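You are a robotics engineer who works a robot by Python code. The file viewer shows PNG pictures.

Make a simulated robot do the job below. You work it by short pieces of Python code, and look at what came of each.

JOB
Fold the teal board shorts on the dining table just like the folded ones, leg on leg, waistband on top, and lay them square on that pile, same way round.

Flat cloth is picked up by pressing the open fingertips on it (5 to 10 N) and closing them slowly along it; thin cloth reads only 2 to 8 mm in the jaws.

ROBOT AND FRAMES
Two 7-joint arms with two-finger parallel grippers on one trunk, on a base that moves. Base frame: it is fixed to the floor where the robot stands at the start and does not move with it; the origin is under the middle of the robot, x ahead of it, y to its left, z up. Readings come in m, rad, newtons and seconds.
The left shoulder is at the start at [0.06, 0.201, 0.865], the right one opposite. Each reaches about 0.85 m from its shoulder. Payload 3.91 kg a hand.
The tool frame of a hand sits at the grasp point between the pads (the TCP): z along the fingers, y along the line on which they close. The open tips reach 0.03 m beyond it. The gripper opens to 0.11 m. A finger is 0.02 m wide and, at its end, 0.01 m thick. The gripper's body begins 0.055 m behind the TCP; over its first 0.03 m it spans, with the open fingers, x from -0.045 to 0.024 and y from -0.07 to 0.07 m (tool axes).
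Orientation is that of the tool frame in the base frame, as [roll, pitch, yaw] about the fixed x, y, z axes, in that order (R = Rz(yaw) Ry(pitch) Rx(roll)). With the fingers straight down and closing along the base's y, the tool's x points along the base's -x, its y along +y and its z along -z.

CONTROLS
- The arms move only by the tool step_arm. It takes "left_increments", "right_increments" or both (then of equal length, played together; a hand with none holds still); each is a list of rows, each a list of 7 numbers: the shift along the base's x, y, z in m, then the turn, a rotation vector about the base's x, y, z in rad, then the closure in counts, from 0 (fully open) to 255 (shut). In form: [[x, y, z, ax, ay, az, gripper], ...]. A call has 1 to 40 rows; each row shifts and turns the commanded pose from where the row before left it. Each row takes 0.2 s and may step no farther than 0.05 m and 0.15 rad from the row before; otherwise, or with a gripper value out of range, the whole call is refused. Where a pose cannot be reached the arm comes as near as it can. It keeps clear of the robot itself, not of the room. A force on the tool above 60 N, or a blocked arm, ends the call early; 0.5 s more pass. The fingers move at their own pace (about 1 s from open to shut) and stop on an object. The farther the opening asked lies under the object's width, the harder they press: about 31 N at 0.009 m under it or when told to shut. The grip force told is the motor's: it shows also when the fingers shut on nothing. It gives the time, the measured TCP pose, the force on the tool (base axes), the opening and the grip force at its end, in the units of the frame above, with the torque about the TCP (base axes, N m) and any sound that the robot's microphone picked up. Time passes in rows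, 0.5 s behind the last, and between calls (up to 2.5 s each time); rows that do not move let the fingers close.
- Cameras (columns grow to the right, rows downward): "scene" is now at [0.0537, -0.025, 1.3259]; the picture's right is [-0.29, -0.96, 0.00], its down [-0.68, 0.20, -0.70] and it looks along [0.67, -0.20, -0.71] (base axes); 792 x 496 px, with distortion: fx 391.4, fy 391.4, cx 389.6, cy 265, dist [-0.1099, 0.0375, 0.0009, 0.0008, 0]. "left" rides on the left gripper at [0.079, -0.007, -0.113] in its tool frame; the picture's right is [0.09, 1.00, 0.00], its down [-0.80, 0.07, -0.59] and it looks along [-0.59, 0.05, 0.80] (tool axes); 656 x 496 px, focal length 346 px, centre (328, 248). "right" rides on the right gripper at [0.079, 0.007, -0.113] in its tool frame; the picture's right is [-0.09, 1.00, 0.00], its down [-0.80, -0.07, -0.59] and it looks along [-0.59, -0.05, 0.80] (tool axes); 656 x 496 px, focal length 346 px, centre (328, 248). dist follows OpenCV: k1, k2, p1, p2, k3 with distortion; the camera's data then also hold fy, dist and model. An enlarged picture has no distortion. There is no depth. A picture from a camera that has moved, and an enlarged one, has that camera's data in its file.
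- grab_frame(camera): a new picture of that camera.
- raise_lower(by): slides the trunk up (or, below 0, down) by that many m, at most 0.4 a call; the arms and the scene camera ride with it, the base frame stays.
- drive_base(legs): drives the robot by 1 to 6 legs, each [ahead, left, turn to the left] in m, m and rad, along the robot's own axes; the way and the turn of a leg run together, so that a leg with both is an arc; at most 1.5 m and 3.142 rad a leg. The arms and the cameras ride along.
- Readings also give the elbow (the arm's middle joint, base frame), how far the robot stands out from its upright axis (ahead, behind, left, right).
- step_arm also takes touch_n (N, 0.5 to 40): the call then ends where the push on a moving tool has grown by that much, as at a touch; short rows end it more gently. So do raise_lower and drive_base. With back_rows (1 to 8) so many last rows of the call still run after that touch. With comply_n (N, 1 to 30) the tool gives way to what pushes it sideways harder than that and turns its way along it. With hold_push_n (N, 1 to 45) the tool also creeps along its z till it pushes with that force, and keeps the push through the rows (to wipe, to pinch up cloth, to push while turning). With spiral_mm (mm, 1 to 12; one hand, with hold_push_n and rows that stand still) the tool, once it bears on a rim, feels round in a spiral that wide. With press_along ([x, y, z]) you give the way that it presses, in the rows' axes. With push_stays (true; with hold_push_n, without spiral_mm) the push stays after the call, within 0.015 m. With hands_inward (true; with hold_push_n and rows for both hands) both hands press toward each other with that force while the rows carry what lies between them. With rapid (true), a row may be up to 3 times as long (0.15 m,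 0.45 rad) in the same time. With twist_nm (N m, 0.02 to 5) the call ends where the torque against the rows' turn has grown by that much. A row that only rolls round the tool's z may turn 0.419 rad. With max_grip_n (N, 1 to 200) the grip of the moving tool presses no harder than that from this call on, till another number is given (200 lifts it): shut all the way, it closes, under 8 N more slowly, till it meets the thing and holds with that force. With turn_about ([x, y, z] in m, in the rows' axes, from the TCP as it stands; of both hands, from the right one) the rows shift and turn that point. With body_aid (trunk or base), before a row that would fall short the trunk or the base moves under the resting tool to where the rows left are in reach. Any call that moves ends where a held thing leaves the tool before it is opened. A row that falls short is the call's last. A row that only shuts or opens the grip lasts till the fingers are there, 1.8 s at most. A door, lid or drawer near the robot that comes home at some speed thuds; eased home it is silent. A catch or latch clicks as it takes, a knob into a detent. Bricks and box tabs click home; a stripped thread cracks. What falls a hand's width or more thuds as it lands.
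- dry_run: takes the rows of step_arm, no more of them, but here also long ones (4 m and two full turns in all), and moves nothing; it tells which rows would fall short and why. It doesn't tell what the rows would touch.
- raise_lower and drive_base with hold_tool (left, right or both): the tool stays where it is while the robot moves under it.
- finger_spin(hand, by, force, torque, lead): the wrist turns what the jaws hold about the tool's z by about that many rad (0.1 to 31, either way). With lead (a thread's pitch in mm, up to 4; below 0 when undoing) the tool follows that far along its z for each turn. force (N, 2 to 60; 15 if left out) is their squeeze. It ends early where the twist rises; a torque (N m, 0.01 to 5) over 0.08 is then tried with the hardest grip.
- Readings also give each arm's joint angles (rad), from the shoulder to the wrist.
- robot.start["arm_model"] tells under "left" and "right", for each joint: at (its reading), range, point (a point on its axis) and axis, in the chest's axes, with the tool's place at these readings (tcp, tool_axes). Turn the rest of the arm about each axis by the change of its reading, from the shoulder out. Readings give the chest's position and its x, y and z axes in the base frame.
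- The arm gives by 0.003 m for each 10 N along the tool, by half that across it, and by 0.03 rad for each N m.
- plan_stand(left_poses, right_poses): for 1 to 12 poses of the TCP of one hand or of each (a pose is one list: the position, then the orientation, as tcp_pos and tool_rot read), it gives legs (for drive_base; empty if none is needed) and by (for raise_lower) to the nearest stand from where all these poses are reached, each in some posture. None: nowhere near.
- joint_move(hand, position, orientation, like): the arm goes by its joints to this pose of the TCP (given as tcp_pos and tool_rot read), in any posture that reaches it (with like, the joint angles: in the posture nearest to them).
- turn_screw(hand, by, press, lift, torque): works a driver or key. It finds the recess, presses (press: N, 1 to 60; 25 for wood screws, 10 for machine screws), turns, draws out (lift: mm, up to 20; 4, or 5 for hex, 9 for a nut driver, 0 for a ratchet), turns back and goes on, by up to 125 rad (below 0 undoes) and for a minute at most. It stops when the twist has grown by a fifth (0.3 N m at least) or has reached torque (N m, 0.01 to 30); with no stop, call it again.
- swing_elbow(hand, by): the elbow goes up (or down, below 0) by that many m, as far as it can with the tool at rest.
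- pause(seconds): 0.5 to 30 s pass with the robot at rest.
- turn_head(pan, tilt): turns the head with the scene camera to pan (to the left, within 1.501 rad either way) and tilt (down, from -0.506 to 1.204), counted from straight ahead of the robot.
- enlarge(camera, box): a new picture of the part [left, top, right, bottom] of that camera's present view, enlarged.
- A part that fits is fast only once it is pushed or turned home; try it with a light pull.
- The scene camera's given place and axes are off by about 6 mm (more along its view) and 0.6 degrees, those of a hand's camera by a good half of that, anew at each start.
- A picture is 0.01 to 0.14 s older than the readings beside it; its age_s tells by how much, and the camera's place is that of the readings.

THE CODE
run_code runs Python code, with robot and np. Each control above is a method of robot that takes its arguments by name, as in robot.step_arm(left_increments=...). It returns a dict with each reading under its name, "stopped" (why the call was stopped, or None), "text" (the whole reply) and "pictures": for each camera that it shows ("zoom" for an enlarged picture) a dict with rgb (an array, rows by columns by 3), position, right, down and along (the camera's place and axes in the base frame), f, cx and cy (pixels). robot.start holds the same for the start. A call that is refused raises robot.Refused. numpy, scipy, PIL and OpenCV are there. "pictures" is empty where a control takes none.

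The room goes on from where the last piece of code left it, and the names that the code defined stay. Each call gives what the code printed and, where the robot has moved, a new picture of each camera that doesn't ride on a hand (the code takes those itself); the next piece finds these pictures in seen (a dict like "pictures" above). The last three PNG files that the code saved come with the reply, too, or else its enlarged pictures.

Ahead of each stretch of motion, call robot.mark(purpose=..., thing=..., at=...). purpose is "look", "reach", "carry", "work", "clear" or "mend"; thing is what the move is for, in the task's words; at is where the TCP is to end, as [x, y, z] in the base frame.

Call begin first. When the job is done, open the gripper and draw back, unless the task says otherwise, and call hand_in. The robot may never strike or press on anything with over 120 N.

Request:
begin()

```text
The code runs in /workdir/runs/start0.
time: 0.0
left_tcp_pos: [0.4411, 0.0643, 1.1061]
left_tool_rot: [-3.142, 0.0, -3.14]
left_wrist_force: [0.0, 0.0, 0.0]
left_wrist_torque: [0.0, 0.0, 0.0]
left_gripper_width: 0.1098
left_gripper_force: 0.0
left_joint angles: [-0.777, 0.541, -0.3, 0.777, -0.169, 2.009, 0.447]
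left_elbow: [0.184, 0.186, 1.179]
right_tcp_pos: [0.3889, -0.217, 1.0547]
right_tool_rot: [3.14, -0.002, -3.138]
right_wrist_force: [0.0, 0.0, 0.0]
right_wrist_torque: [0.0, 0.0, 0.0]
right_gripper_width: 0.1098
right_gripper_force: 0.1
right_joint angles: [-1.386, 0.347, -1.438, 1.321, -0.003, 1.758, -0.044]
right_elbow: [0.081, -0.204, 1.202]
trunk travel left (down, up): [-0.309, 0.281]
robot x, y, heading: [-0.0015, 0.0001, -0.002]
stands out: [0.49, 0.29, 0.3, 0.29]
chest position: [0.0013, -0.0002, 0.8648]
chest axes: [[1.0, 0.0, -0.0015], [0.0, 1.0, 0.0003], [0.0015, -0.0003, 1.0]]
head pan, tilt: [-0.293, 0.789]
at 0 s; pictures: scene
```

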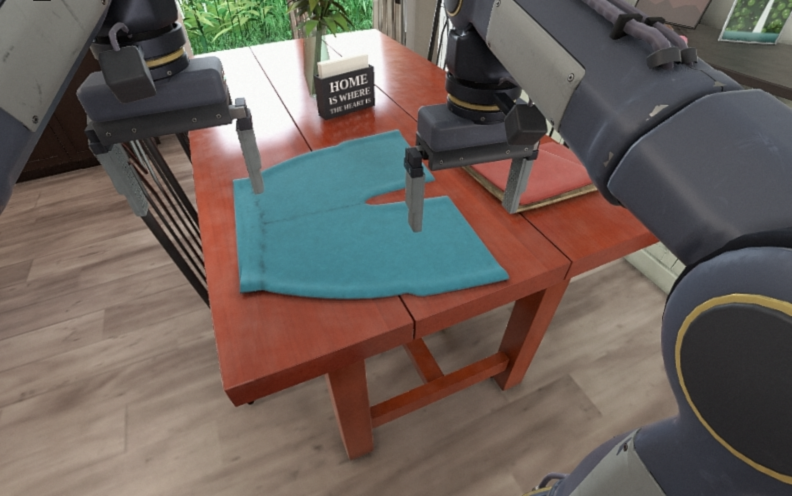

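```python
from PIL import Image
import cv2, json
def save(p,name):
    Image.fromarray(np.asarray(p['rgb']).astype(np.uint8)).save(name)
print(robot.start.keys())
P={}
for c in ['scene','left','right']:
    r=robot.grab_frame(camera=c)
    p=r['pictures'][c]; P[c]=p
    print(c,{k:v for k,v in p.items() if k!='rgb'})
    save(p,c+'.png')
print(robot.start['arm_model'])
```

```text
dict_keys(['stopped', 'text', 'time', 'left_tcp_pos', 'left_tool_rot', 'left_wrist_force', 'left_wrist_torque', 'left_gripper_width', 'left_gripper_force', 'left_joint angles', 'left_elbow', 'right_tcp_pos', 'right_tool_rot', 'right_wrist_force', 'right_wrist_torque', 'right_gripper_width', 'right_gripper_force', 'right_joint angles', 'right_elbow', 'trunk travel left (down, up)', 'robot x, y, heading', 'stands out', 'chest position', 'chest axes', 'head pan, tilt', 'pictures', 'arm_model'])
scene {'position': array([ 0.0537, -0.025 ,  1.3259]), 'right': array([-2.885e-01, -9.575e-01,  2.000e-04]), 'down': array([-0.6799,  0.2047, -0.7041]), 'along': array([ 0.6742, -0.2032, -0.7101]), 'f': 391.4, 'cx': 389.6, 'cy': 265.0, 'fy': 391.4, 'dist': array([-0.1099,  0.0375,  0.0009,  0.0008,  0.    ]), 'model': 'radial', 'age_s': 0.093}
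left {'position': array([0.3621, 0.0577, 1.2188]), 'right': array([-0.0896,  0.996 ,  0.0014]), 'down': array([0.8009, 0.0713, 0.5946]), 'along': array([ 0.5921,  0.0544, -0.8041]), 'f': 346.1, 'cx': 328.0, 'cy': 248.0, 'age_s': 0.091}
right {'position': array([ 0.3101, -0.2105,  1.1682]), 'right': array([0.0852, 0.9964, 0.0037]), 'down': array([ 0.8023, -0.0709,  0.5927]), 'along': array([ 0.5908, -0.0476, -0.8054]), 'f': 346.1, 'cx': 328.0, 'cy': 248.0, 'age_s': 0.1}
{'left': {'at': [-0.7765, 0.5414, -0.30037, 0.7758, -0.16877, 2.00922, 0.44611], 'range': [[-2.25147, 2.25147], [-1.46608, 2.05949], [-2.56563, 2.56563], [0.03491, 2.6529], [-2.86234, 2.86234], [-2.00713, 2.00713], [-3.00197, 3.00197]], 'point': [[0.0589, 0.1464, -0.1509], [0.0587, 0.2016, 0.0003], [0.0958, 0.1971, 0.0945], [0.1825, 0.1864, 0.3144], [0.264, 0.1476, 0.3571], [0.4371, 0.065, 0.4478], [0.4374, 0.065, 0.3778]], 'axis': [[-0.0014, 0.3432, 0.9393], [0.7011, 0.6701, -0.2438], [-0.3663, 0.0452, -0.9294], [0.4887, 0.8593, -0.1508], [-0.816, 0.389, -0.4275], [0.4299, 0.9029, 0.001], [-0.0034, 0.0005, 1.0]], 'slides': [False, False, False, False, False, False, False], 'tcp': [0.4378, 0.0649, 0.2428], 'tool_axes': [[-1.0, -0.0018, -0.0034], [-0.0018, 1.0, -0.0005], [0.0034, -0.0005, -1.0]]}, 'right': {'at': [-1.38666, 0.34645, -1.43763, 1.32052, -0.00436, 1.75824, -0.04381], 'range': [[-2.25147, 2.25147], [-1.46608, 2.05949], [-2.56563, 2.56563], [0.03491, 2.6529], [-2.86234, 2.86234], [-2.00713, 2.00713], [-3.00197, 3.00197]], 'point': [[0.0589, -0.146, -0.1508], [0.0587, -0.2012, 0.0004], [0.0649, -0.202, 0.1016], [0.0792, -0.2041, 0.3377], [0.1772, -0.2081, 0.3565], [0.3854, -0.2167, 0.3964], [0.3855, -0.2166, 0.3264]], 'axis': [[0.0014, 0.3426, -0.9395], [-0.9832, 0.172, 0.0613], [0.0607, -0.0086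, 0.9981], [0.0401, 0.9992, 0.0062], [0.9813, -0.0406, 0.1881], [0.0409, 0.9992, 0.002], [0.0018, 0.0019, -1.0]], 'slides': [False, False, False, False, False, False, False], 'tcp': [0.3858, -0.2164, 0.1914], 'tool_axes': [[-1.0, -0.0028, -0.0018], [-0.0028, 1.0, 0.0019], [0.0018, 0.0019, -1.0]]}}
at 0 s; pictures: scene.png, left.png, right.png
```

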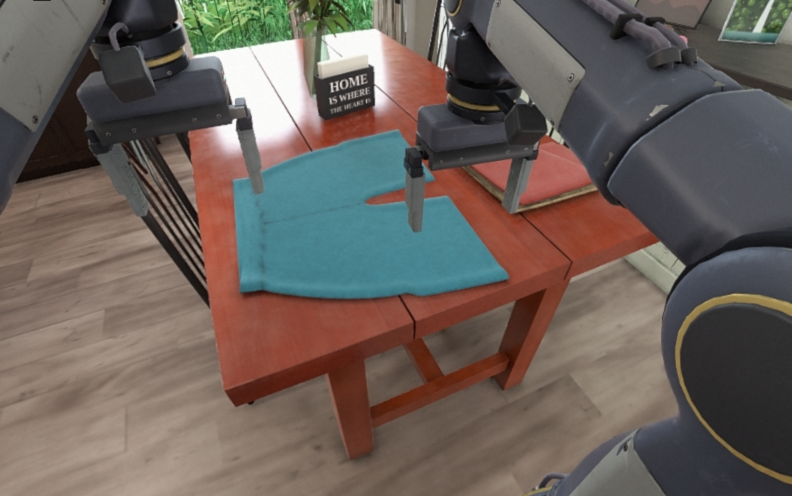

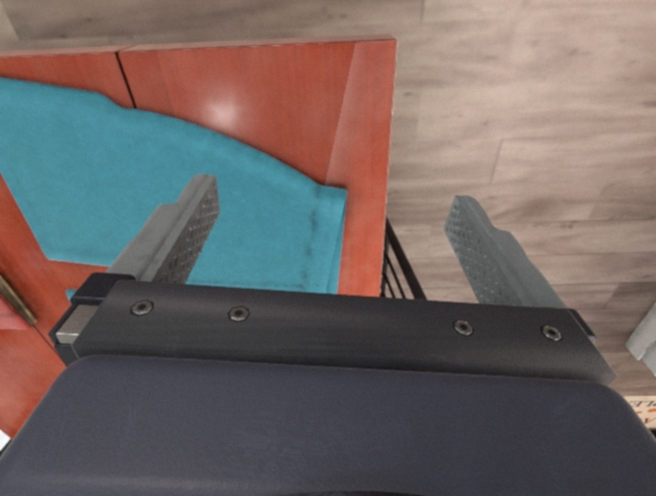

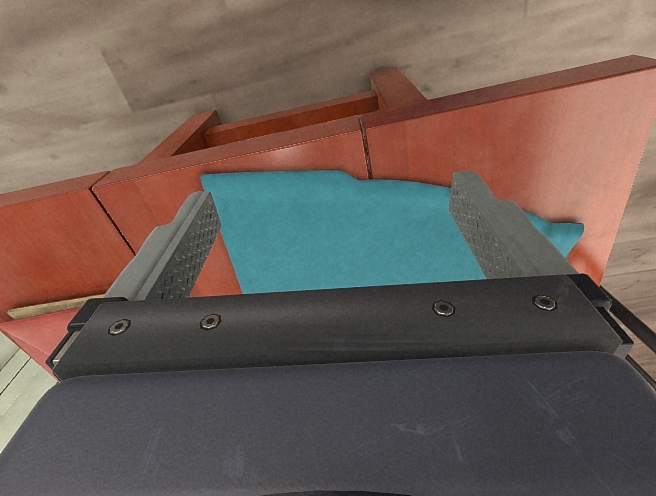

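```python
r=robot.enlarge(camera='scene',box=[215,110,525,320]); Z1=r['pictures']['zoom']; save(Z1,'z1.png')
r=robot.enlarge(camera='scene',box=[440,110,640,240]); Z2=r['pictures']['zoom']; save(Z2,'z2.png')
print({k:v for k,v in Z1.items() if k!='rgb'},Z1['rgb'].shape)
print({k:v for k,v in Z2.items() if k!='rgb'},Z2['rgb'].shape)
```

```text
{'position': array([ 0.0537, -0.025 ,  1.3259]), 'right': array([-2.885e-01, -9.575e-01,  2.000e-04]), 'down': array([-0.6799,  0.2047, -0.7041]), 'along': array([ 0.6742, -0.2032, -0.7101]), 'f': 896.1, 'cx': 444.4, 'cy': 369.3, 'age_s': 0.093} (498, 792, 3)
{'position': array([ 0.0537, -0.025 ,  1.3259]), 'right': array([-2.885e-01, -9.575e-01,  2.000e-04]), 'down': array([-0.6799,  0.2047, -0.7041]), 'along': array([ 0.6742, -0.2032, -0.7101]), 'f': 1402.1, 'cx': -168.3, 'cy': 587.9, 'age_s': 0.093} (498, 792, 3)
at 0 s; pictures: z1.png, z2.png
```

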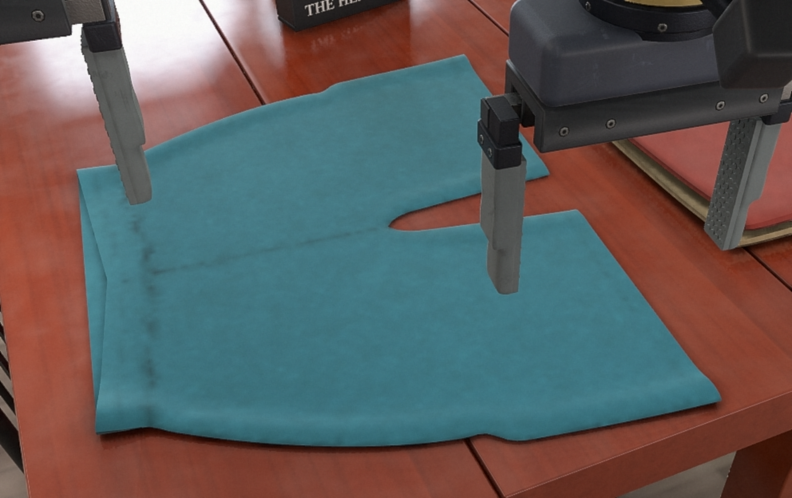

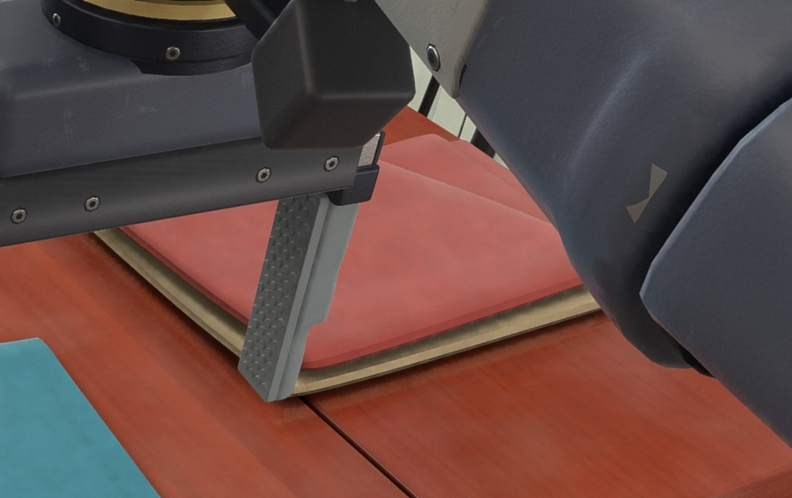

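```python
def ray(p,uv):
    u,v=uv
    if 'dist' in p and p['dist'] is not None:
        K=np.array([[p['f'],0,p['cx']],[0,p.get('fy',p['f']),p['cy']],[0,0,1]])
        x,y=cv2.undistortPointsIter(np.array([[[u,v]]],float),K,np.array(p['dist'],float),None,None,(3,50,1e-9))[0,0]
    else:
        x,y=(u-p['cx'])/p['f'],(v-p['cy'])/p['f']
    d=np.array(p['along'])+x*np.array(p['right'])+y*np.array(p['down'])
    return np.array(p['position'],float),d/np.linalg.norm(d)
def onz(p,uv,z):
    o,d=ray(p,uv); return o+d*(z-o[2])/d[2]
def tri(obs):
    A=np.zeros((3,3));b=np.zeros(3);R=[]
    for p,uv in obs:
        o,d=ray(p,uv);M=np.eye(3)-np.outer(d,d);A+=M;b+=M@o;R.append((o,M))
    X=np.linalg.solve(A,b)
    return X,[float(np.linalg.norm(M@(X-o))) for o,M in R]
def proj(p,X):
    X=np.atleast_2d(X)-np.array(p['position'])
    z=X@np.array(p['along']);x=X@np.array(p['right'])/z;y=X@np.array(p['down'])/z
    if 'dist' in p and p['dist'] is not None:
        k1,k2,p1,p2,k3=p['dist'];r2=x*x+y*y;f=1+k1*r2+k2*r2**2+k3*r2**3
        x,y=x*f+2*p1*x*y+p2*(r2+2*x*x),y*f+p1*(r2+2*y*y)+2*p2*x*y
    return np.stack([p['cx']+p['f']*x,p['cy']+p.get('fy',p['f'])*y],1),z
np.set_printoptions(precision=4,suppress=True,linewidth=150)
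S,L,R_=P['scene'],P['left'],P['right']
print('waist near',tri([(Z1,(97,433)),(L,(347,189)),(R_,(583,223))]))
print('hem near',tri([(Z1,(720,400)),(R_,(201,175))]))
print('table corner',tri([(S,(225,390)),(L,(396,39))]))
print('groove',tri([(S,(414,320)),(L,(116,52)),(R_,(361,119))]))
print('groove2',tri([(S,(571,262)),(R_,(92,188))]))
print('inner hem near',tri([(Z1,(579,210)),(L,(48,258))]))
```

```text
waist near (array([0.5802, 0.1046, 0.7832]), [0.0006803780062040331, 0.0011270171179125837, 0.001088580254275203])
hem near (array([ 0.464 , -0.3755,  0.7938]), [0.005758598114962481, 0.005758598114962253])
table corner (array([0.3973, 0.1401, 0.7642]), [0.001446056454213059, 0.0014460564542131662])
groove (array([ 0.4347, -0.1818,  0.7681]), [0.005816583806205723, 0.005434583428691234, 0.00734223033923857])
groove2 (array([ 0.4793, -0.5304,  0.7737]), [0.00868909274380023, 0.008689092743800036])
inner hem near (array([ 0.7706, -0.3882,  0.7599]), [0.007670746020593794, 0.007670746020593744])
at 0 s; pictures: none, as the robot has not moved
```

```python
def topdown(p,z,xr,yr,res=0.001,grid=0.1,name=None):
    xs=np.arange(xr[1],xr[0],-res);ys=np.arange(yr[1],yr[0],-res)
    X,Y=np.meshgrid(xs,ys,indexing='ij')
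    uv,d=proj(p,np.stack([X.ravel(),Y.ravel(),np.full(X.size,z)],1))
    uv[d<0.01]=-1
    m=uv.reshape(X.shape+(2,)).astype(np.float32)
    im=cv2.remap(np.asarray(p['rgb']).astype(np.uint8),m[...,0],m[...,1],cv2.INTER_CUBIC)
    im=np.ascontiguousarray(im)
    if grid:
        ov=im.copy()
        for gx in np.arange(np.ceil(xr[0]/grid)*grid,xr[1],grid):
            r=int(round((xr[1]-gx)/res));cv2.line(ov,(0,r),(im.shape[1],r),(255,255,0),1);cv2.putText(im,'%.2f'%gx,(2,r-2),0,0.4,(255,255,255),1);cv2.putText(ov,'%.2f'%gx,(2,r-2),0,0.4,(255,255,255),1)
        for gy in np.arange(np.ceil(yr[0]/grid)*grid,yr[1],grid):
            c=int(round((yr[1]-gy)/res));cv2.line(ov,(c,0),(c,im.shape[0]),(255,255,0),1);cv2.putText(im,'%.2f'%gy,(c+2,12),0,0.4,(255,255,255),1);cv2.putText(ov,'%.2f'%gy,(c+2,12),0,0.4,(255,255,255),1)
        im=cv2.addWeighted(im,0.7,ov,0.3,0)
    if name: Image.fromarray(im).save(name)
    return im
topdown(S,0.772,(0.3,1.5),(-1.1,0.35),res=0.00125,name='top.png')
```

```text
at 0 s; pictures: top.png
```

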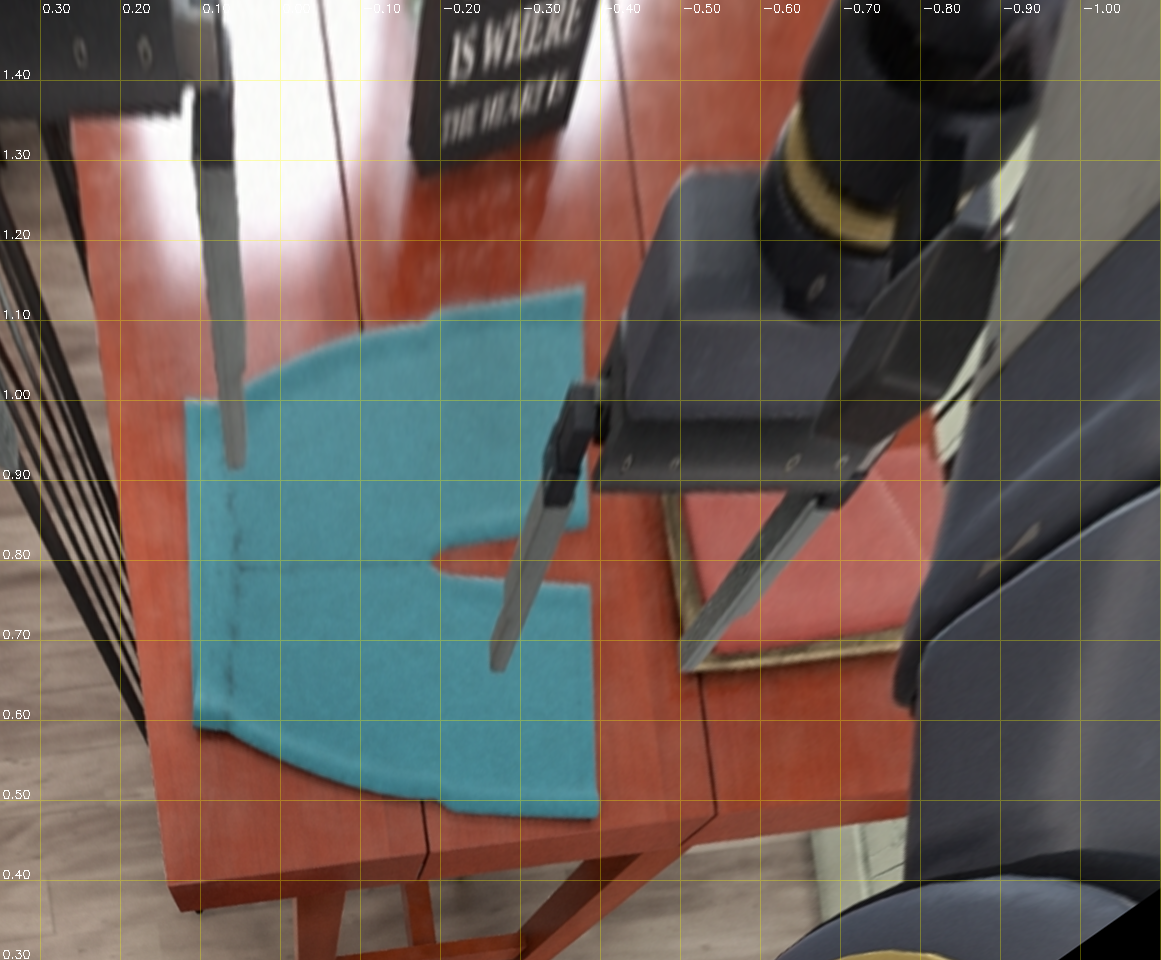

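```python
from scipy.spatial.transform import Rotation as Rot
def Rm(rpy): return Rot.from_euler('xyz',rpy).as_matrix()
def rpy(R): return Rot.from_matrix(R).as_euler('xyz')
R0=np.array([[-1,0,0],[0,1,0],[0,0,-1.]])
def ori(yaw=0,tilt=0,roll=0):
    # fingers down; tilt>0: fingers lean to point forward (hand's own forward); yaw about z (deg)
    return Rot.from_euler('z',yaw,degrees=True).as_matrix()@Rot.from_euler('x',roll,degrees=True).as_matrix()@Rot.from_euler('y',-tilt,degrees=True).as_matrix()@R0
def pose(p,R): return list(map(float,p))+list(map(float,rpy(R)))
print(ori(0,30)[:,2])
for t in [0,20,30,45]:
    r=robot.plan_stand(left_poses=[pose([0.98,0.08,0.80],ori(0,t)),pose([0.61,0.08,0.80],ori(0,0))],right_poses=[pose([1.11,-0.35,0.80],ori(0,t)),pose([0.51,-0.36,0.80],ori(0,0))])
    print(t,r['text'])
r=robot.enlarge(camera='scene',box=[220,300,620,496]); save(r['pictures']['zoom'],'z1.png'); Z3=r['pictures']['zoom']
for uv in [(347,458),(371,452),(505,392),(520,386)]:
    print(uv,onz(S,uv,0))
```

```text
[ 0.5    0.    -0.866]
0 legs: None
by: None
20 legs: None
by: None
30 legs: None
by: None
45 legs: None
by: None
(347, 458) [ 0.5043 -0.0155  0.    ]
(371, 452) [ 0.5011 -0.0958  0.    ]
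(505, 392) [ 0.5637 -0.6202  0.    ]
(520, 386) [ 0.568  -0.6853  0.    ]
at 0 s; pictures: scene, z1.png
```

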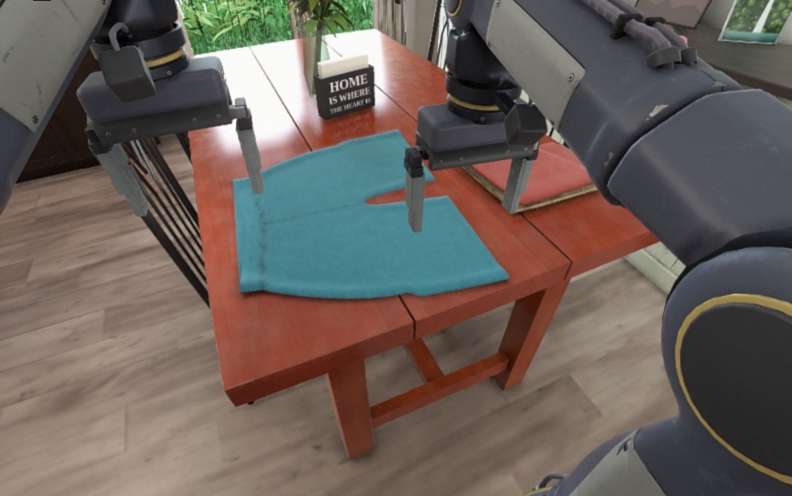

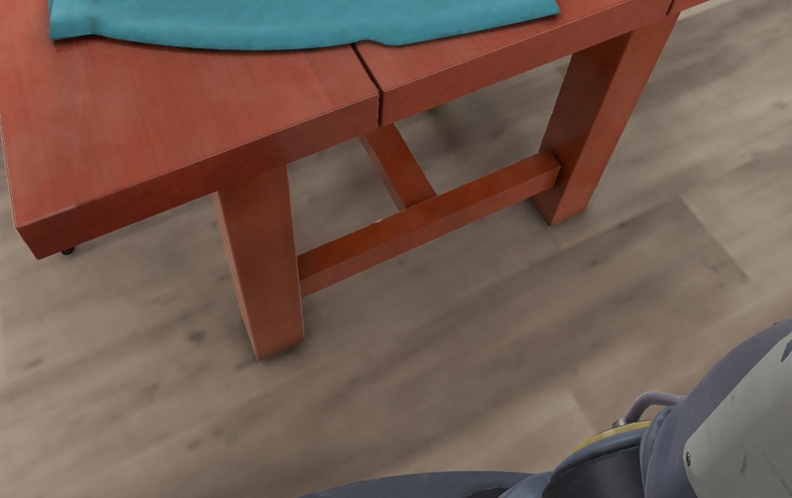

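```python
for x in [0.8,0.9,0.95,1.0,1.05,1.1]:
    for t in [0,30,50]:
        r=robot.plan_stand(right_poses=[pose([x,-0.35,0.80],ori(0,t))])
        print('R',x,t,r['text'].replace('\n',' '))
for x in [0.9,0.98]:
    for t in [0,30,50]:
        r=robot.plan_stand(left_poses=[pose([x,0.08,0.80],ori(0,t))])
        print('L',x,t,r['text'].replace('\n',' '))
```

```text
R 0.8 0 legs: [[0.15, -0.15, 0.0], [0.0, 0.0, 0.524]] by: 0.0
R 0.8 30 legs: [[0.15, -0.075, 0.0]] by: 0.0
R 0.8 50 legs: [[0.075, -0.075, 0.0]] by: 0.0
R 0.9 0 legs: [[0.225, -0.225, 0.0], [0.0, 0.0, 0.524]] by: 0.2
R 0.9 30 legs: [[0.15, -0.075, 0.0], [0.0, 0.0, 0.524]] by: 0.0
R 0.9 50 legs: [[0.15, 0.0, 0.0], [0.0, 0.0, 0.262]] by: 0.0
R 0.95 0 legs: [[0.225, -0.225, 0.0], [0.0, 0.0, 1.047]] by: 0.2
R 0.95 30 legs: [[0.225, -0.225, 0.0], [0.0, 0.0, 0.262]] by: 0.2
R 0.95 50 legs: [[0.15, -0.075, 0.0], [0.0, 0.0, 0.524]] by: 0.0
R 1.0 0 legs: [[0.225, -0.225, 0.0], [0.0, 0.0, 1.047]] by: 0.2
R 1.0 30 legs: [[0.225, -0.225, 0.0], [0.0, 0.0, 0.524]] by: 0.2
R 1.0 50 legs: [[0.225, -0.3, 0.0], [0.0, 0.0, 0.262]] by: 0.0
R 1.05 0 legs: None by: None
R 1.05 30 legs: [[0.225, -0.225, 0.0], [0.0, 0.0, 1.047]] by: 0.2
R 1.05 50 legs: [[0.225, -0.225, 0.0], [0.0, 0.0, 0.524]] by: 0.2
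R 1.1 0 legs: None by: None
R 1.1 30 legs: [[0.225, -0.225, 0.0], [0.0, 0.0, 1.047]] by: 0.2
R 1.1 50 legs: [[0.225, -0.225, 0.0], [0.0, 0.0, 1.047]] by: 0.2
L 0.9 0 legs: [[0.225, 0.15, 0.0], [0.0, 0.0, -1.047]] by: 0.2
L 0.9 30 legs: [[0.15, 0.0, 0.0], [0.0, 0.0, -0.524]] by: 0.2
L 0.9 50 legs: [[0.15, 0.0, 0.0], [0.0, 0.0, -0.262]] by: 0.0
L 0.98 0 legs: [[0.3, 0.225, 0.0], [0.0, 0.0, -1.047]] by: 0.2
L 0.98 30 legs: [[0.3, 0.225, 0.0], [0.0, 0.0, -0.524]] by: 0.2
L 0.98 50 legs: [[0.225, -0.225, 0.0], [0.0, 0.0, -0.262]] by: 0.2
at 0 s; pictures: scene
```

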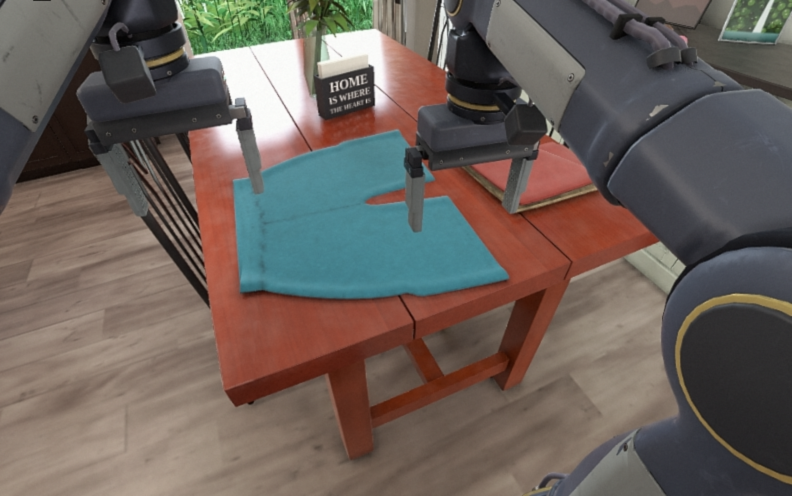

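```python
robot.mark(purpose="reach",thing="teal board shorts",at=[0.389,-0.217,1.255])
r=robot.raise_lower(by=0.2); print(r['text']); ST=r
def grab(c,name=None):
    p=robot.grab_frame(camera=c)['pictures'][c]
    if name: save(p,name)
    return p
def zoom(c,box,name=None):
    p=robot.enlarge(camera=c,box=box)['pictures']['zoom']
    if name: save(p,name)
    return p
S2=grab('scene');R2=grab('right','right.png');L2=grab('left')
topdown(S2,0.772,(0.3,1.3),(-1.1,0.35),res=0.00125,name='top.png')
```

```text
time: 2.8
left_tcp_pos: [0.4414, 0.0642, 1.3055]
left_tool_rot: [-3.142, 0.0, -3.14]
left_wrist_force: [0.1, 0.0, -0.2]
left_wrist_torque: [0.0, 0.02, 0.0]
left_gripper_width: 0.1098
left_gripper_force: 0.1
left_joint angles: [-0.777, 0.541, -0.3, 0.777, -0.169, 2.009, 0.447]
left_elbow: [0.184, 0.186, 1.379]
right_tcp_pos: [0.3896, -0.2172, 1.2539]
right_tool_rot: [3.138, -0.002, -3.138]
right_wrist_force: [-0.1, 0.0, 0.2]
right_wrist_torque: [-0.01, 0.01, 0.01]
right_gripper_width: 0.1098
right_gripper_force: 0.1
right_joint angles: [-1.384, 0.347, -1.436, 1.321, -0.003, 1.758, -0.045]
right_elbow: [0.081, -0.204, 1.402]
trunk travel left (down, up): [-0.509, 0.081]
robot x, y, heading: [-0.0015, 0.0001, -0.002]
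stands out: [0.49, 0.29, 0.3, 0.29]
chest position: [0.0017, -0.0003, 1.0646]
chest axes: [[1.0, 0.0, -0.0016], [0.0, 1.0, 0.0003], [0.0016, -0.0003, 1.0]]
head pan, tilt: [-0.293, 0.789]
at 3 s; pictures: scene, right.png, top.png
```

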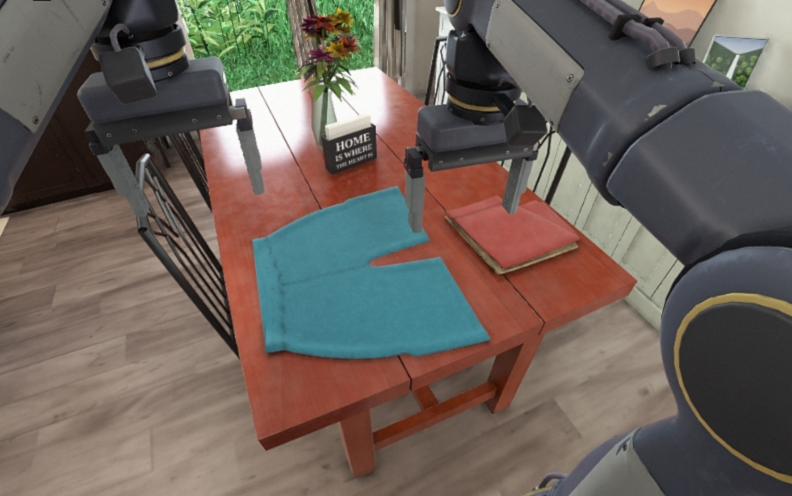

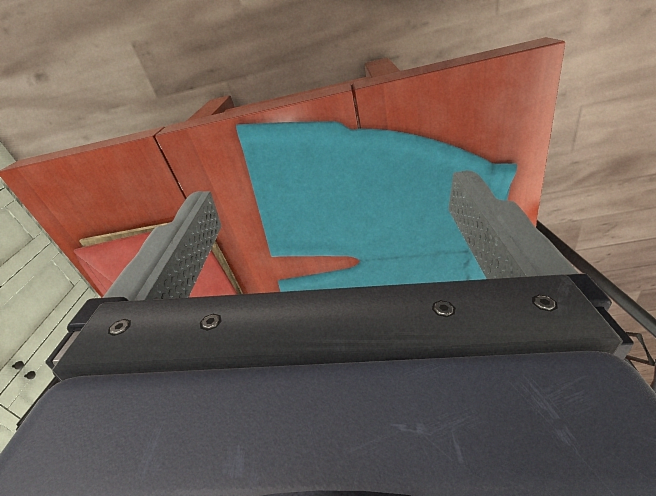

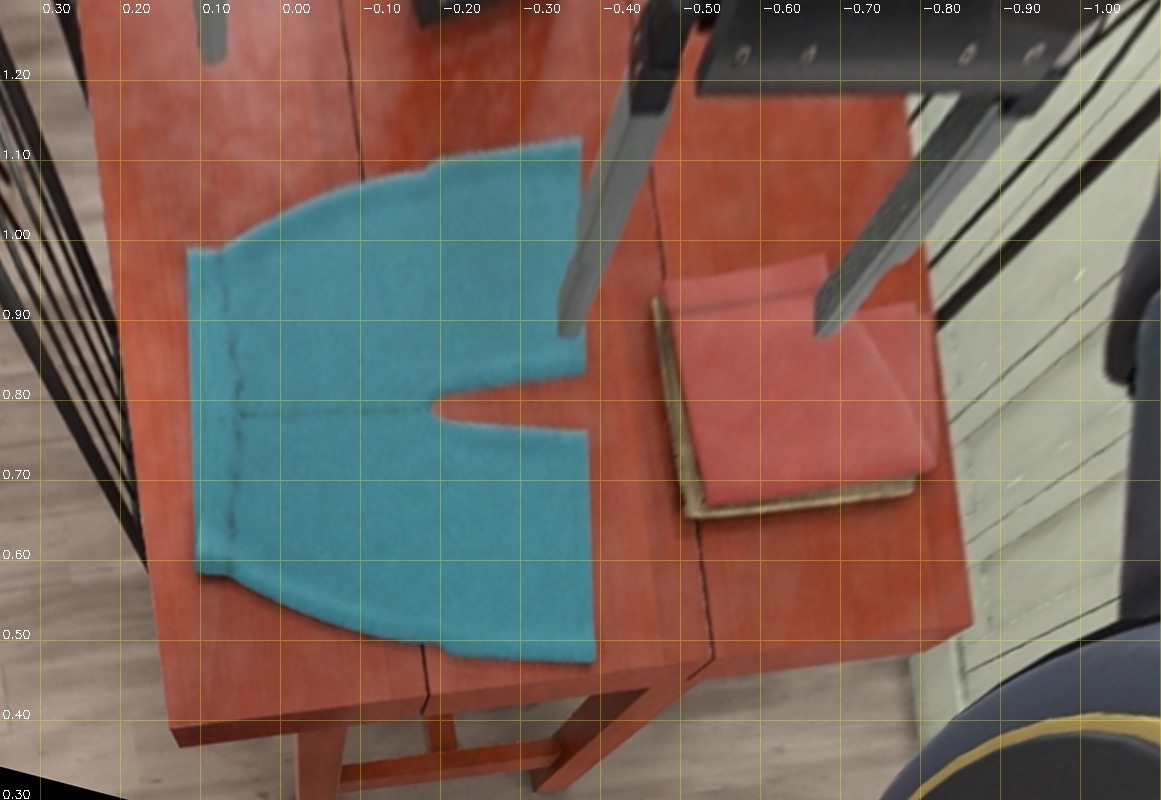

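```python
ZP=zoom('scene',[435,185,595,285],'z1.png')
ZS=zoom('scene',[240,175,510,370],'z2.png')
topdown(ZP,0.80,(0.58,1.02),(-0.88,-0.38),res=0.0005,grid=0.05,name='top.png')
```

```text
at 3 s; pictures: z1.png, z2.png, top.png
```

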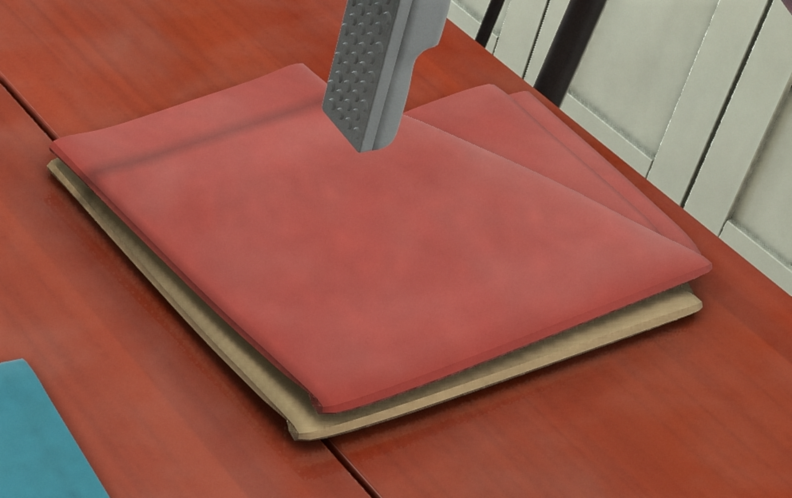

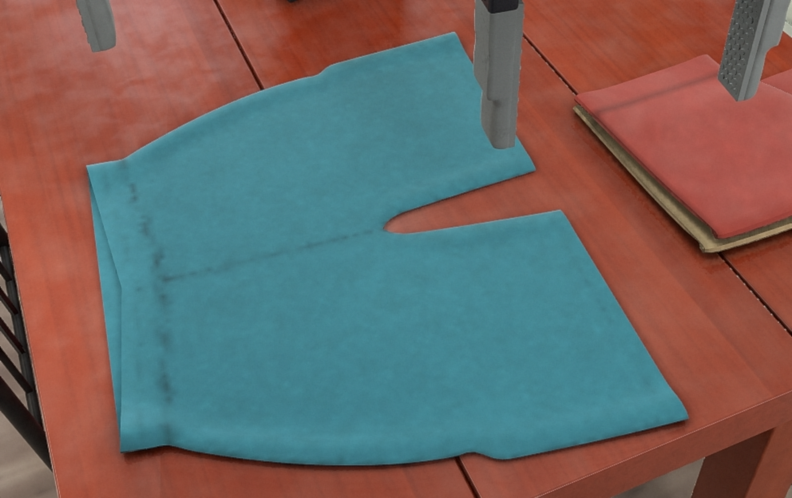

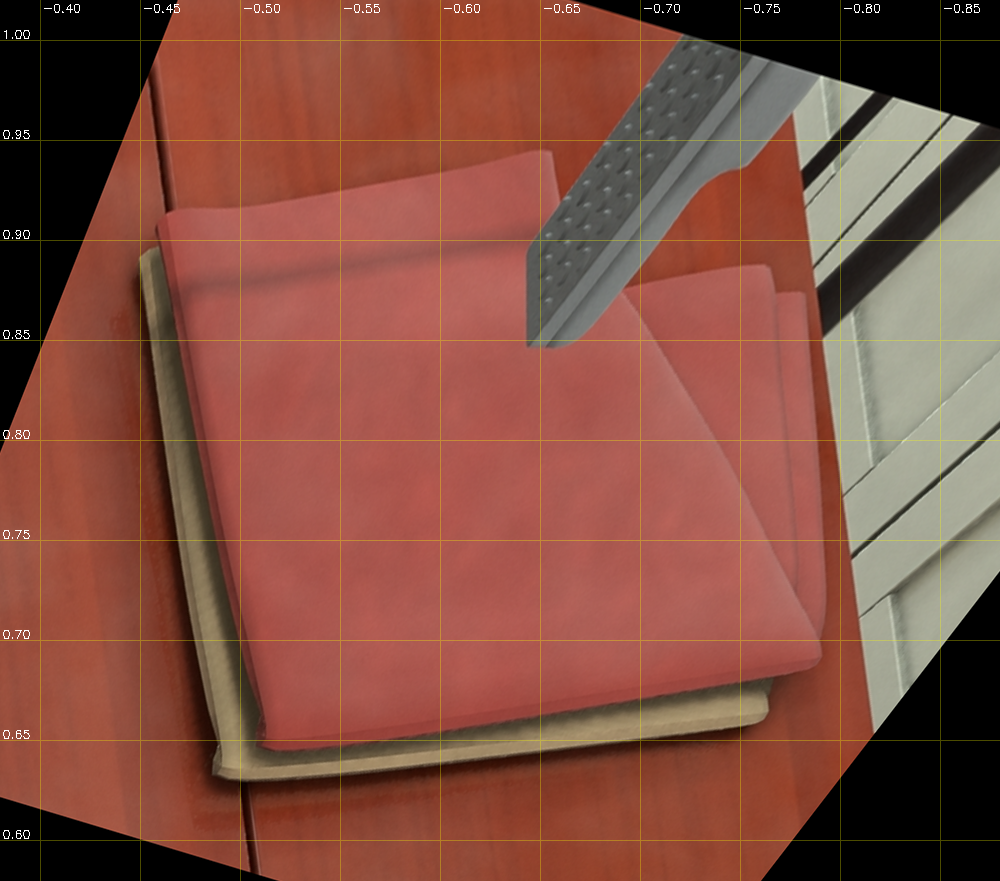

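```python
save(L2,'left.png')
ZR=zoom('right',[200,20,600,320],'z1.png')
ZL=zoom('left',[60,10,420,290],'z2.png')
```

```text
at 3 s; pictures: left.png, z1.png, z2.png
```

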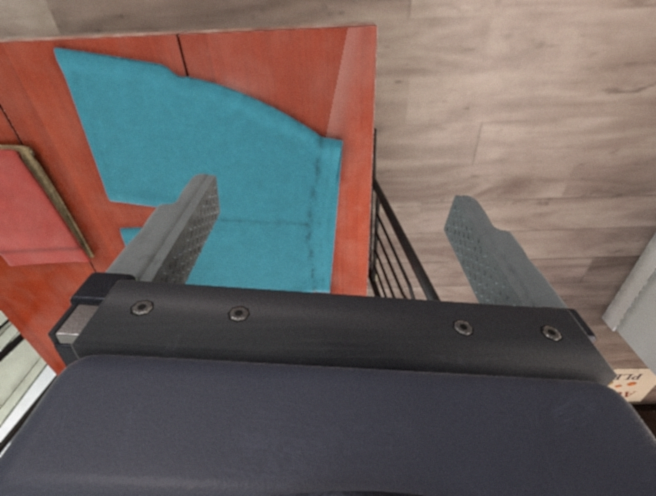

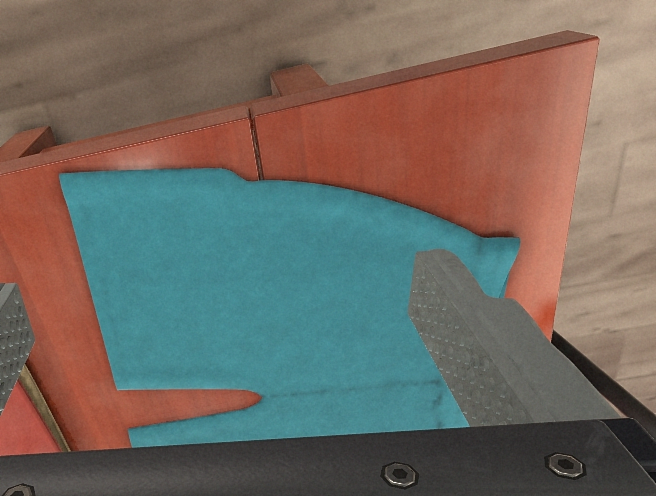

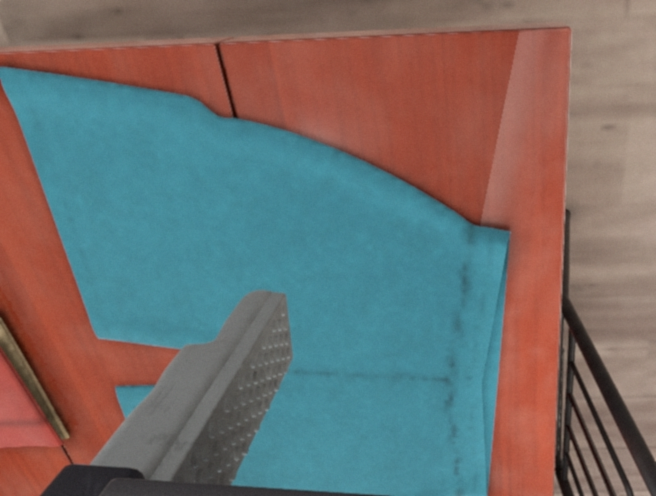

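```python
from scipy.optimize import least_squares
CAM={'s':np.zeros(6),'l':np.zeros(6),'r':np.zeros(6)}
def fix(p,c,d=None):
    d=CAM[c] if d is None else d
    B=np.stack([p['right'],p['down'],p['along']],1).astype(float)
    B2=B@Rot.from_rotvec(d[3:]).as_matrix()
    q=dict(p);q['position']=np.array(p['position'])+B@d[:3];q['right'],q['down'],q['along']=B2.T
    return q
OBS={
'tc':[(S,'s',(225,390)),(L,'l',(396,39)),(S2,'s',(257,440)),(ZR,'r',(599,38)),(ZL,'l',(570,27))],
'g1':[(S,'s',(414,320)),(L,'l',(116,52)),(R_,'r',(361,119)),(ZR,'r',(253,116)),(ZL,'l',(217,44)),(S2,'s',(410,378))],
'g2':[(S,'s',(571,262)),(R_,'r',(92,188)),(R2,'r',(156,134)),(S2,'s',(544,322))],
'wn':[(Z1,'s',(97,433)),(L,'l',(347,189)),(R_,'r',(583,223)),(ZS,'s',(121,451)),(ZR,'r',(520,238)),(ZL,'l',(510,231))],
'hn':[(Z1,'s',(720,400)),(R_,'r',(201,175)),(ZS,'s',(688,418)),(ZR,'r',(59,174)),(L2,'l',(54,47))],
'in':[(Z1,'s',(579,210)),(L,'l',(48,258)),(ZS,'s',(562,210)),(ZR,'r',(117,389)),(ZL,'l',(98,338))],
'if':[(Z1,'s',(549,174)),(ZS,'s',(536,170)),(ZR,'r',(129,429)),(ZL,'l',(116,386))],
'cr':[(Z1,'s',(389,226)),(ZS,'s',(384,229)),(ZR,'r',(262,398))],
'tanfl':[(ZP,'s',(48,165)),(ZL,'l',(69,438))],
'redfl':[(ZP,'s',(53,143)),(ZL,'l',(60,446))],
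'rednl':[(ZP,'s',(328,408)),(Z2,'s',(312,368))],
'hf':[(Z1,'s',(465,55)),(ZS,'s',(455,32))],
'wf':[(Z1,'s',(77,169)),(ZS,'s',(86,165))],
}
def BA(OBS,extra=None):
    keys=list(OBS);X0=[tri([(fix(p,c),uv) for p,c,uv in OBS[k]])[0] for k in keys]
    def f(x):
        cams={'s':x[0:6],'l':x[6:12],'r':x[12:18]};res=[]
        pts={k:x[18+3*i:21+3*i] for i,k in enumerate(keys)}
        for k in keys:
            for p,c,uv in OBS[k]:
                res+=list((proj(fix(p,c,cams[c]),pts[k])[0][0]-uv)/max(1.2,p['f']/500))
        res+=list(x[0:3]/0.005)+list(x[3:6]/0.008)
        for o in (6,12): res+=list(x[o:o+3]/0.003)+list(x[o+3:o+6]/0.005)
        res+=[(pts['tc'][2]-pts['g1'][2])/0.001,(pts['tc'][2]-pts['g2'][2])/0.001]
        if extra: res+=extra(pts)
        return np.array(res)
    s=least_squares(f,np.r_[np.zeros(18),np.ravel(X0)],loss='soft_l1')
    x=s.x
    for i,c in enumerate('slr'): CAM[c]=x[6*i:6*i+6]
    print('rms',np.sqrt(np.mean(f(x)**2)));print(CAM)
    return {k:x[18+3*i:21+3*i] for i,k in enumerate(keys)}
PT=BA(OBS)
for k in PT: print(k,PT[k])

AM=robot.start['arm_model']
def fk(h,q):
    m=AM[h];R=np.eye(3);t=np.zeros(3);pts=[]
    for i in range(7):
        a=np.array(m['axis'][i]);a=a/np.linalg.norm(a);p=np.array(m['point'][i])
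        pts.append(R@p+t)
        Ri=Rot.from_rotvec(a*(q[i]-m['at'][i])).as_matrix()
        t=t+R@(p-Ri@p);R=R@Ri
    return R@np.array(m['tcp'])+t,R@np.array(m['tool_axes']).T,pts
def ik(h,p,R,base,q0,w=0.003):
    bx,by,th,cz=base;Rb=Rot.from_euler('z',th).as_matrix()
    pc=Rb.T@(np.array(p)-[bx,by,cz]);Rc=Rb.T@R
    lo,hi=np.array(AM[h]['range']).T
    q0=np.clip(q0,lo+0.031,hi-0.031)
    def f(q):
        pp,RR,_=fk(h,q)
        return np.r_[pp-pc,0.3*Rot.from_matrix(RR@Rc.T).as_rotvec(),w*(q-q0)]
    s=least_squares(f,q0,bounds=(lo+0.03,hi-0.03))
    e=f(s.x);el=Rb@fk(h,s.x)[2][3]+[bx,by,cz]
    return s.x,np.linalg.norm(e[:3]),np.linalg.norm(e[3:6])/0.3,el
for h in ['left','right']:
    p,R,pts=fk(h,ST[h+'_joint angles']);print(p+ST['chest position'],ST[h+'_tcp_pos'])
    print([round(np.linalg.norm(pts[i+1]-pts[i]),3) for i in range(6)], np.linalg.norm(pts[3]-pts[1]),np.linalg.norm(pts[5]-pts[3]))
```

```text
rms 0.9760655983934409
{'s': array([ 0.0004,  0.0035,  0.0195, -0.    , -0.0066,  0.0018]), 'l': array([ 0.0005,  0.0004, -0.0023, -0.0001, -0.0048, -0.0001]), 'r': array([-0.0001,  0.0005,  0.    ,  0.0036, -0.0038, -0.0033])}
tc [0.3966 0.1368 0.7687]
g1 [ 0.4369 -0.1804  0.7688]
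g2 [ 0.4814 -0.5263  0.7689]
wn [0.5809 0.1036 0.7799]
hn [ 0.4721 -0.3792  0.7782]
in [ 0.7546 -0.3729  0.7727]
if [ 0.8223 -0.3678  0.7751]
cr [ 0.7852 -0.1821  0.7726]
tanfl [ 0.9099 -0.4499  0.7783]
redfl [ 0.9087 -0.451   0.7967]
rednl [ 0.6516 -0.5055  0.7943]
hf [ 1.1014 -0.3612  0.7804]
wf [0.9683 0.115  0.7831]
[0.4393 0.0644 1.3073] [0.4414, 0.0642, 1.3055]
[np.float64(0.161), np.float64(0.101), np.float64(0.237), np.float64(0.1), np.float64(0.212), np.float64(0.07)] 0.33795900638734233 0.312017114914654
[ 0.3877 -0.2166  1.2555] [0.3896, -0.2172, 1.2539]
[np.float64(0.161), np.float64(0.101), np.float64(0.237), np.float64(0.1), np.float64(0.212), np.float64(0.07)] 0.3379348309896787 0.31203027097034464
at 3 s; pictures: none, as the robot has not moved
```

```python
from scipy.spatial.transform import Slerp
from scipy.interpolate import PchipInterpolator
TZ=0.769
def cur(h): return np.array(ST[h+'_tcp_pos'],float),Rm(ST[h+'_tool_rot'])
GR={'left':0,'right':0}
def cnt(w): return int(round(255*(1-w/0.11)))
def path(h,wps,n,ease=True,start=None,ts=None):
    # wps: list of (pos,R,grip); returns n+1 poses, smooth through the waypoints
    p0,R0_=cur(h) if start is None else start
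    Ps=np.array([p0]+[w[0] for w in wps],float);Rs=[R0_]+[w[1] for w in wps];Gs=[GR[h]]+[w[2] for w in wps]
    if ts is None:
        d=[max(np.linalg.norm(Ps[i+1]-Ps[i]),0.3*Rot.from_matrix(Rs[i+1]@Rs[i].T).magnitude(),1e-4) for i in range(len(wps))]
        t=np.r_[0,np.cumsum(d)]/np.sum(d)
    else: t=np.r_[0,ts]
    s=np.linspace(0,1,n+1)
    if ease: s=0.45*s+0.55*(0.5-0.5*np.cos(np.pi*s))
    s=np.clip(s,0,t[-1])
    P_=PchipInterpolator(t,Ps)(s) if len(t)>2 else Ps[0]+np.outer(s,Ps[1]-Ps[0])
    RR=Slerp(t,Rot.from_matrix(Rs))(s).as_matrix();G=np.interp(s,t,Gs)
    return P_,RR,G
def rows(pa):
    P_,RR,G=pa;out=[]
    for i in range(1,len(P_)):
        out.append([float(v) for v in P_[i]-P_[i-1]]+[float(v) for v in Rot.from_matrix(RR[i]@RR[i-1].T).as_rotvec()]+[int(round(G[i]))])
    a=np.array(out);print('max step',np.linalg.norm(a[:,:3],axis=1).max().round(4),np.linalg.norm(a[:,3:6],axis=1).max().round(3))
    return out
def show(r):
    print('t',r.get('time'),'stopped',r['stopped'])
    for h in ['left','right']:
        if h+'_tcp_pos' in r: print(h,r[h+'_tcp_pos'],r[h+'_tool_rot'],'F',r[h+'_wrist_force'],'w',r[h+'_gripper_width'],r[h+'_gripper_force'],'q',r[h+'_joint angles'],'el',r[h+'_elbow'])
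    print(r.get('robot x, y, heading'),r.get('chest position'))
    std=('time','left_','right_','trunk travel','robot x','stands out','chest','head pan')
    for l in r['text'].split('\n'):
        if not l.startswith(std): print('>>',l)
def step(Lr=None,Rr=None,**k):
    global ST
    a={}
    if Lr is not None: a['left_increments']=Lr
    if Rr is not None: a['right_increments']=Rr
    r=robot.step_arm(**a,**k)
    if Lr is not None: GR['left']=Lr[-1][6]
    if Rr is not None: GR['right']=Rr[-1][6]
    ST={**ST,**r};show(r);return r
def dry(Lr=None,Rr=None):
    a={}
    if Lr is not None: a['left_increments']=Lr
    if Rr is not None: a['right_increments']=Rr
    print(robot.dry_run(**a)['text'])
g=cnt(0.056)
GL=np.array([0.615,0.079,TZ+0.03]);GRt=np.array([0.507,-0.351,TZ+0.03])
OL=ori(-88.5);OR=ori(91.5)
pl=path('left',[(GL+[-0.02,0,0.15],OL,g),(GL+[0,0,0.045],OL,g)],20)
pr=path('right',[(GRt+[-0.015,0.01,0.15],OR,g),(GRt+[0,0,0.045],OR,g)],20)
Lr,Rr=rows(pl),rows(pr);dry(Lr,Rr)
```

```text
max step 0.0327 0.125
max step 0.0302 0.128
every row is in reach
at 3 s; pictures: scene
```

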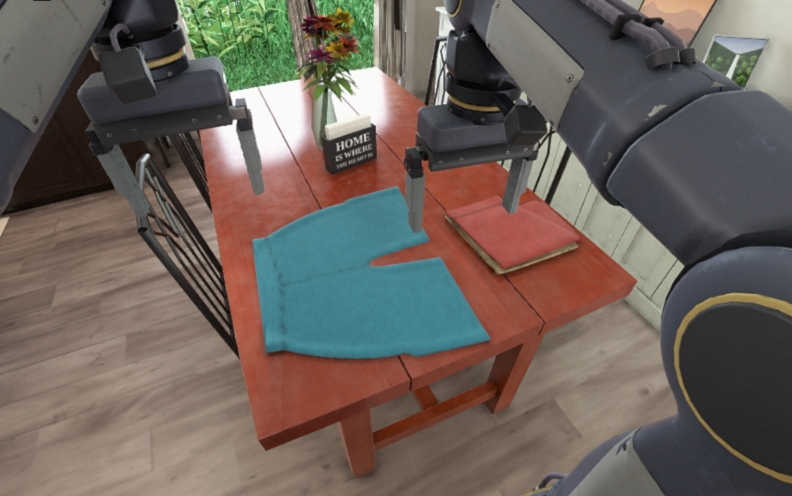

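```python
def plane(p,c,a,b):
    p=fix(p,c);o,d1=ray(p,a);_,d2=ray(p,b);n=np.cross(d1,d2);return o,n/np.linalg.norm(n)
o,n=plane(ZL,'l',(570,305),(650,462))
for uv in [(237,352),(190,292),(140,230)]:
    o2,d=ray(fix(S2,'s'),uv);print(o2+d*((o-o2)@n)/(d@n))
for uv in [(636,305),(660,330),(590,255)]: print('floor',onz(fix(S2,'s'),uv,0))
for uv in [(636,281),(385,72)]: print('table',onz(fix(S2,'s'),uv,TZ))
for uv in [(356,476),(374,470),(494,413),(505,408)]: print('leg',onz(fix(S2,'s'),uv,0))
for uv in [(332,173),(377,162)]: print('sign',onz(fix(S2,'s'),uv,TZ))
zoom('scene',[100,120,300,380],'z1.png');zoom('scene',[520,130,700,370],'z2.png')
```

```text
[0.7841 0.2341 0.5272]
[0.7864 0.2693 0.807 ]
[0.8279 0.3185 0.9841]
floor [ 0.8629 -1.5658  0.    ]
floor [ 0.6977 -1.5729  0.    ]
floor [ 1.247  -1.5638  0.    ]
table [ 0.5233 -0.841   0.769 ]
table [ 2.2112 -0.636   0.769 ]
leg [ 0.5087 -0.0247  0.    ]
leg [ 0.5107 -0.0926  0.    ]
leg [ 0.58   -0.6091  0.    ]
leg [ 0.5854 -0.6613  0.    ]
sign [ 1.2658 -0.1699  0.769 ]
sign [ 1.2899 -0.3408  0.769 ]
at 3 s; pictures: z1.png, z2.png
```

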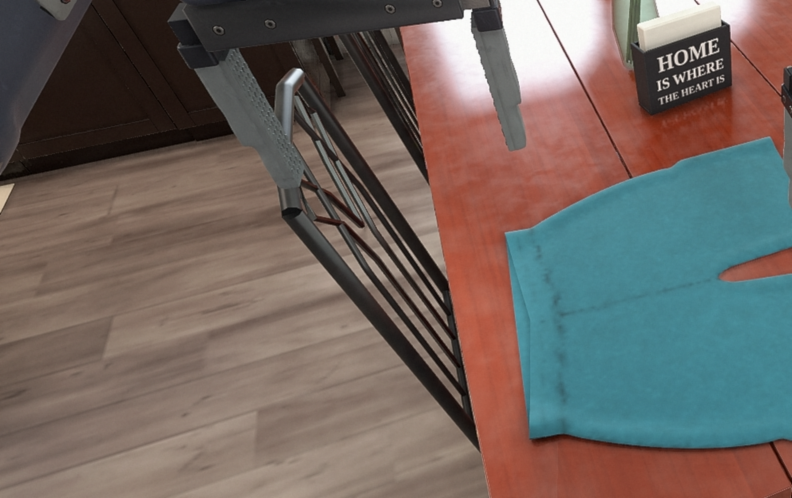

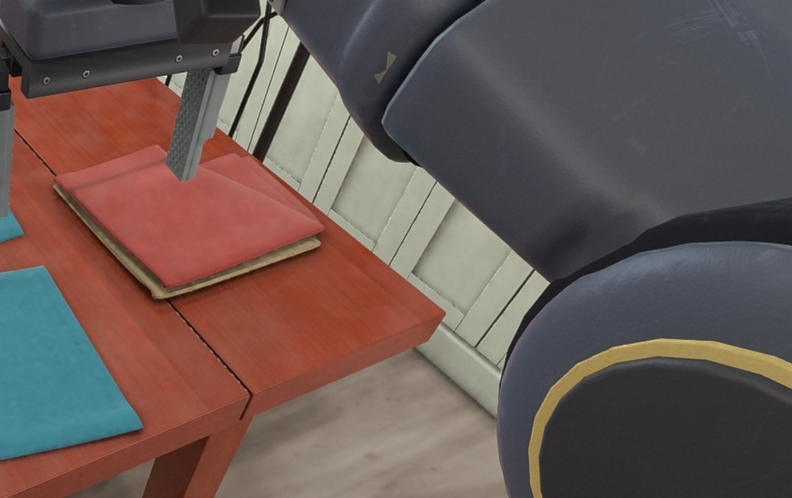

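```python
robot.mark(purpose="reach",thing="teal board shorts, near leg's corners",at=[float(v) for v in GRt])
r=step(Lr,Rr)
L3=grab('left','left.png');R3=grab('right','right.png');S3=grab('scene')
```

```text
t 8.2 stopped None
left [0.6134, 0.0793, 0.8454] [-3.138, 0.0, 1.595] F [0.3, 0.1, -0.3] w 0.057 0.1 q [-0.209, 1.169, -0.026, 1.038, -0.372, 1.038, -1.141] el [0.364, 0.186, 1.211]
right [0.5047, -0.3504, 0.8459] [-3.14, 0.0, -1.548] F [-0.2, 0.5, 0.2] w 0.057 0.0 q [-0.101, 0.853, -0.646, 1.545, 0.211, 0.742, -2.07] el [0.313, -0.253, 1.282]
[-0.0015, 0.0001, -0.002] [0.0028, -0.0006, 1.0641]
>> left joints allow a turn about the tool's z of: [2.094, -4.712]
>> right joints allow a turn about the tool's z of: [5.585, -1.745]
at 8 s; pictures: scene, left.png, right.png
```

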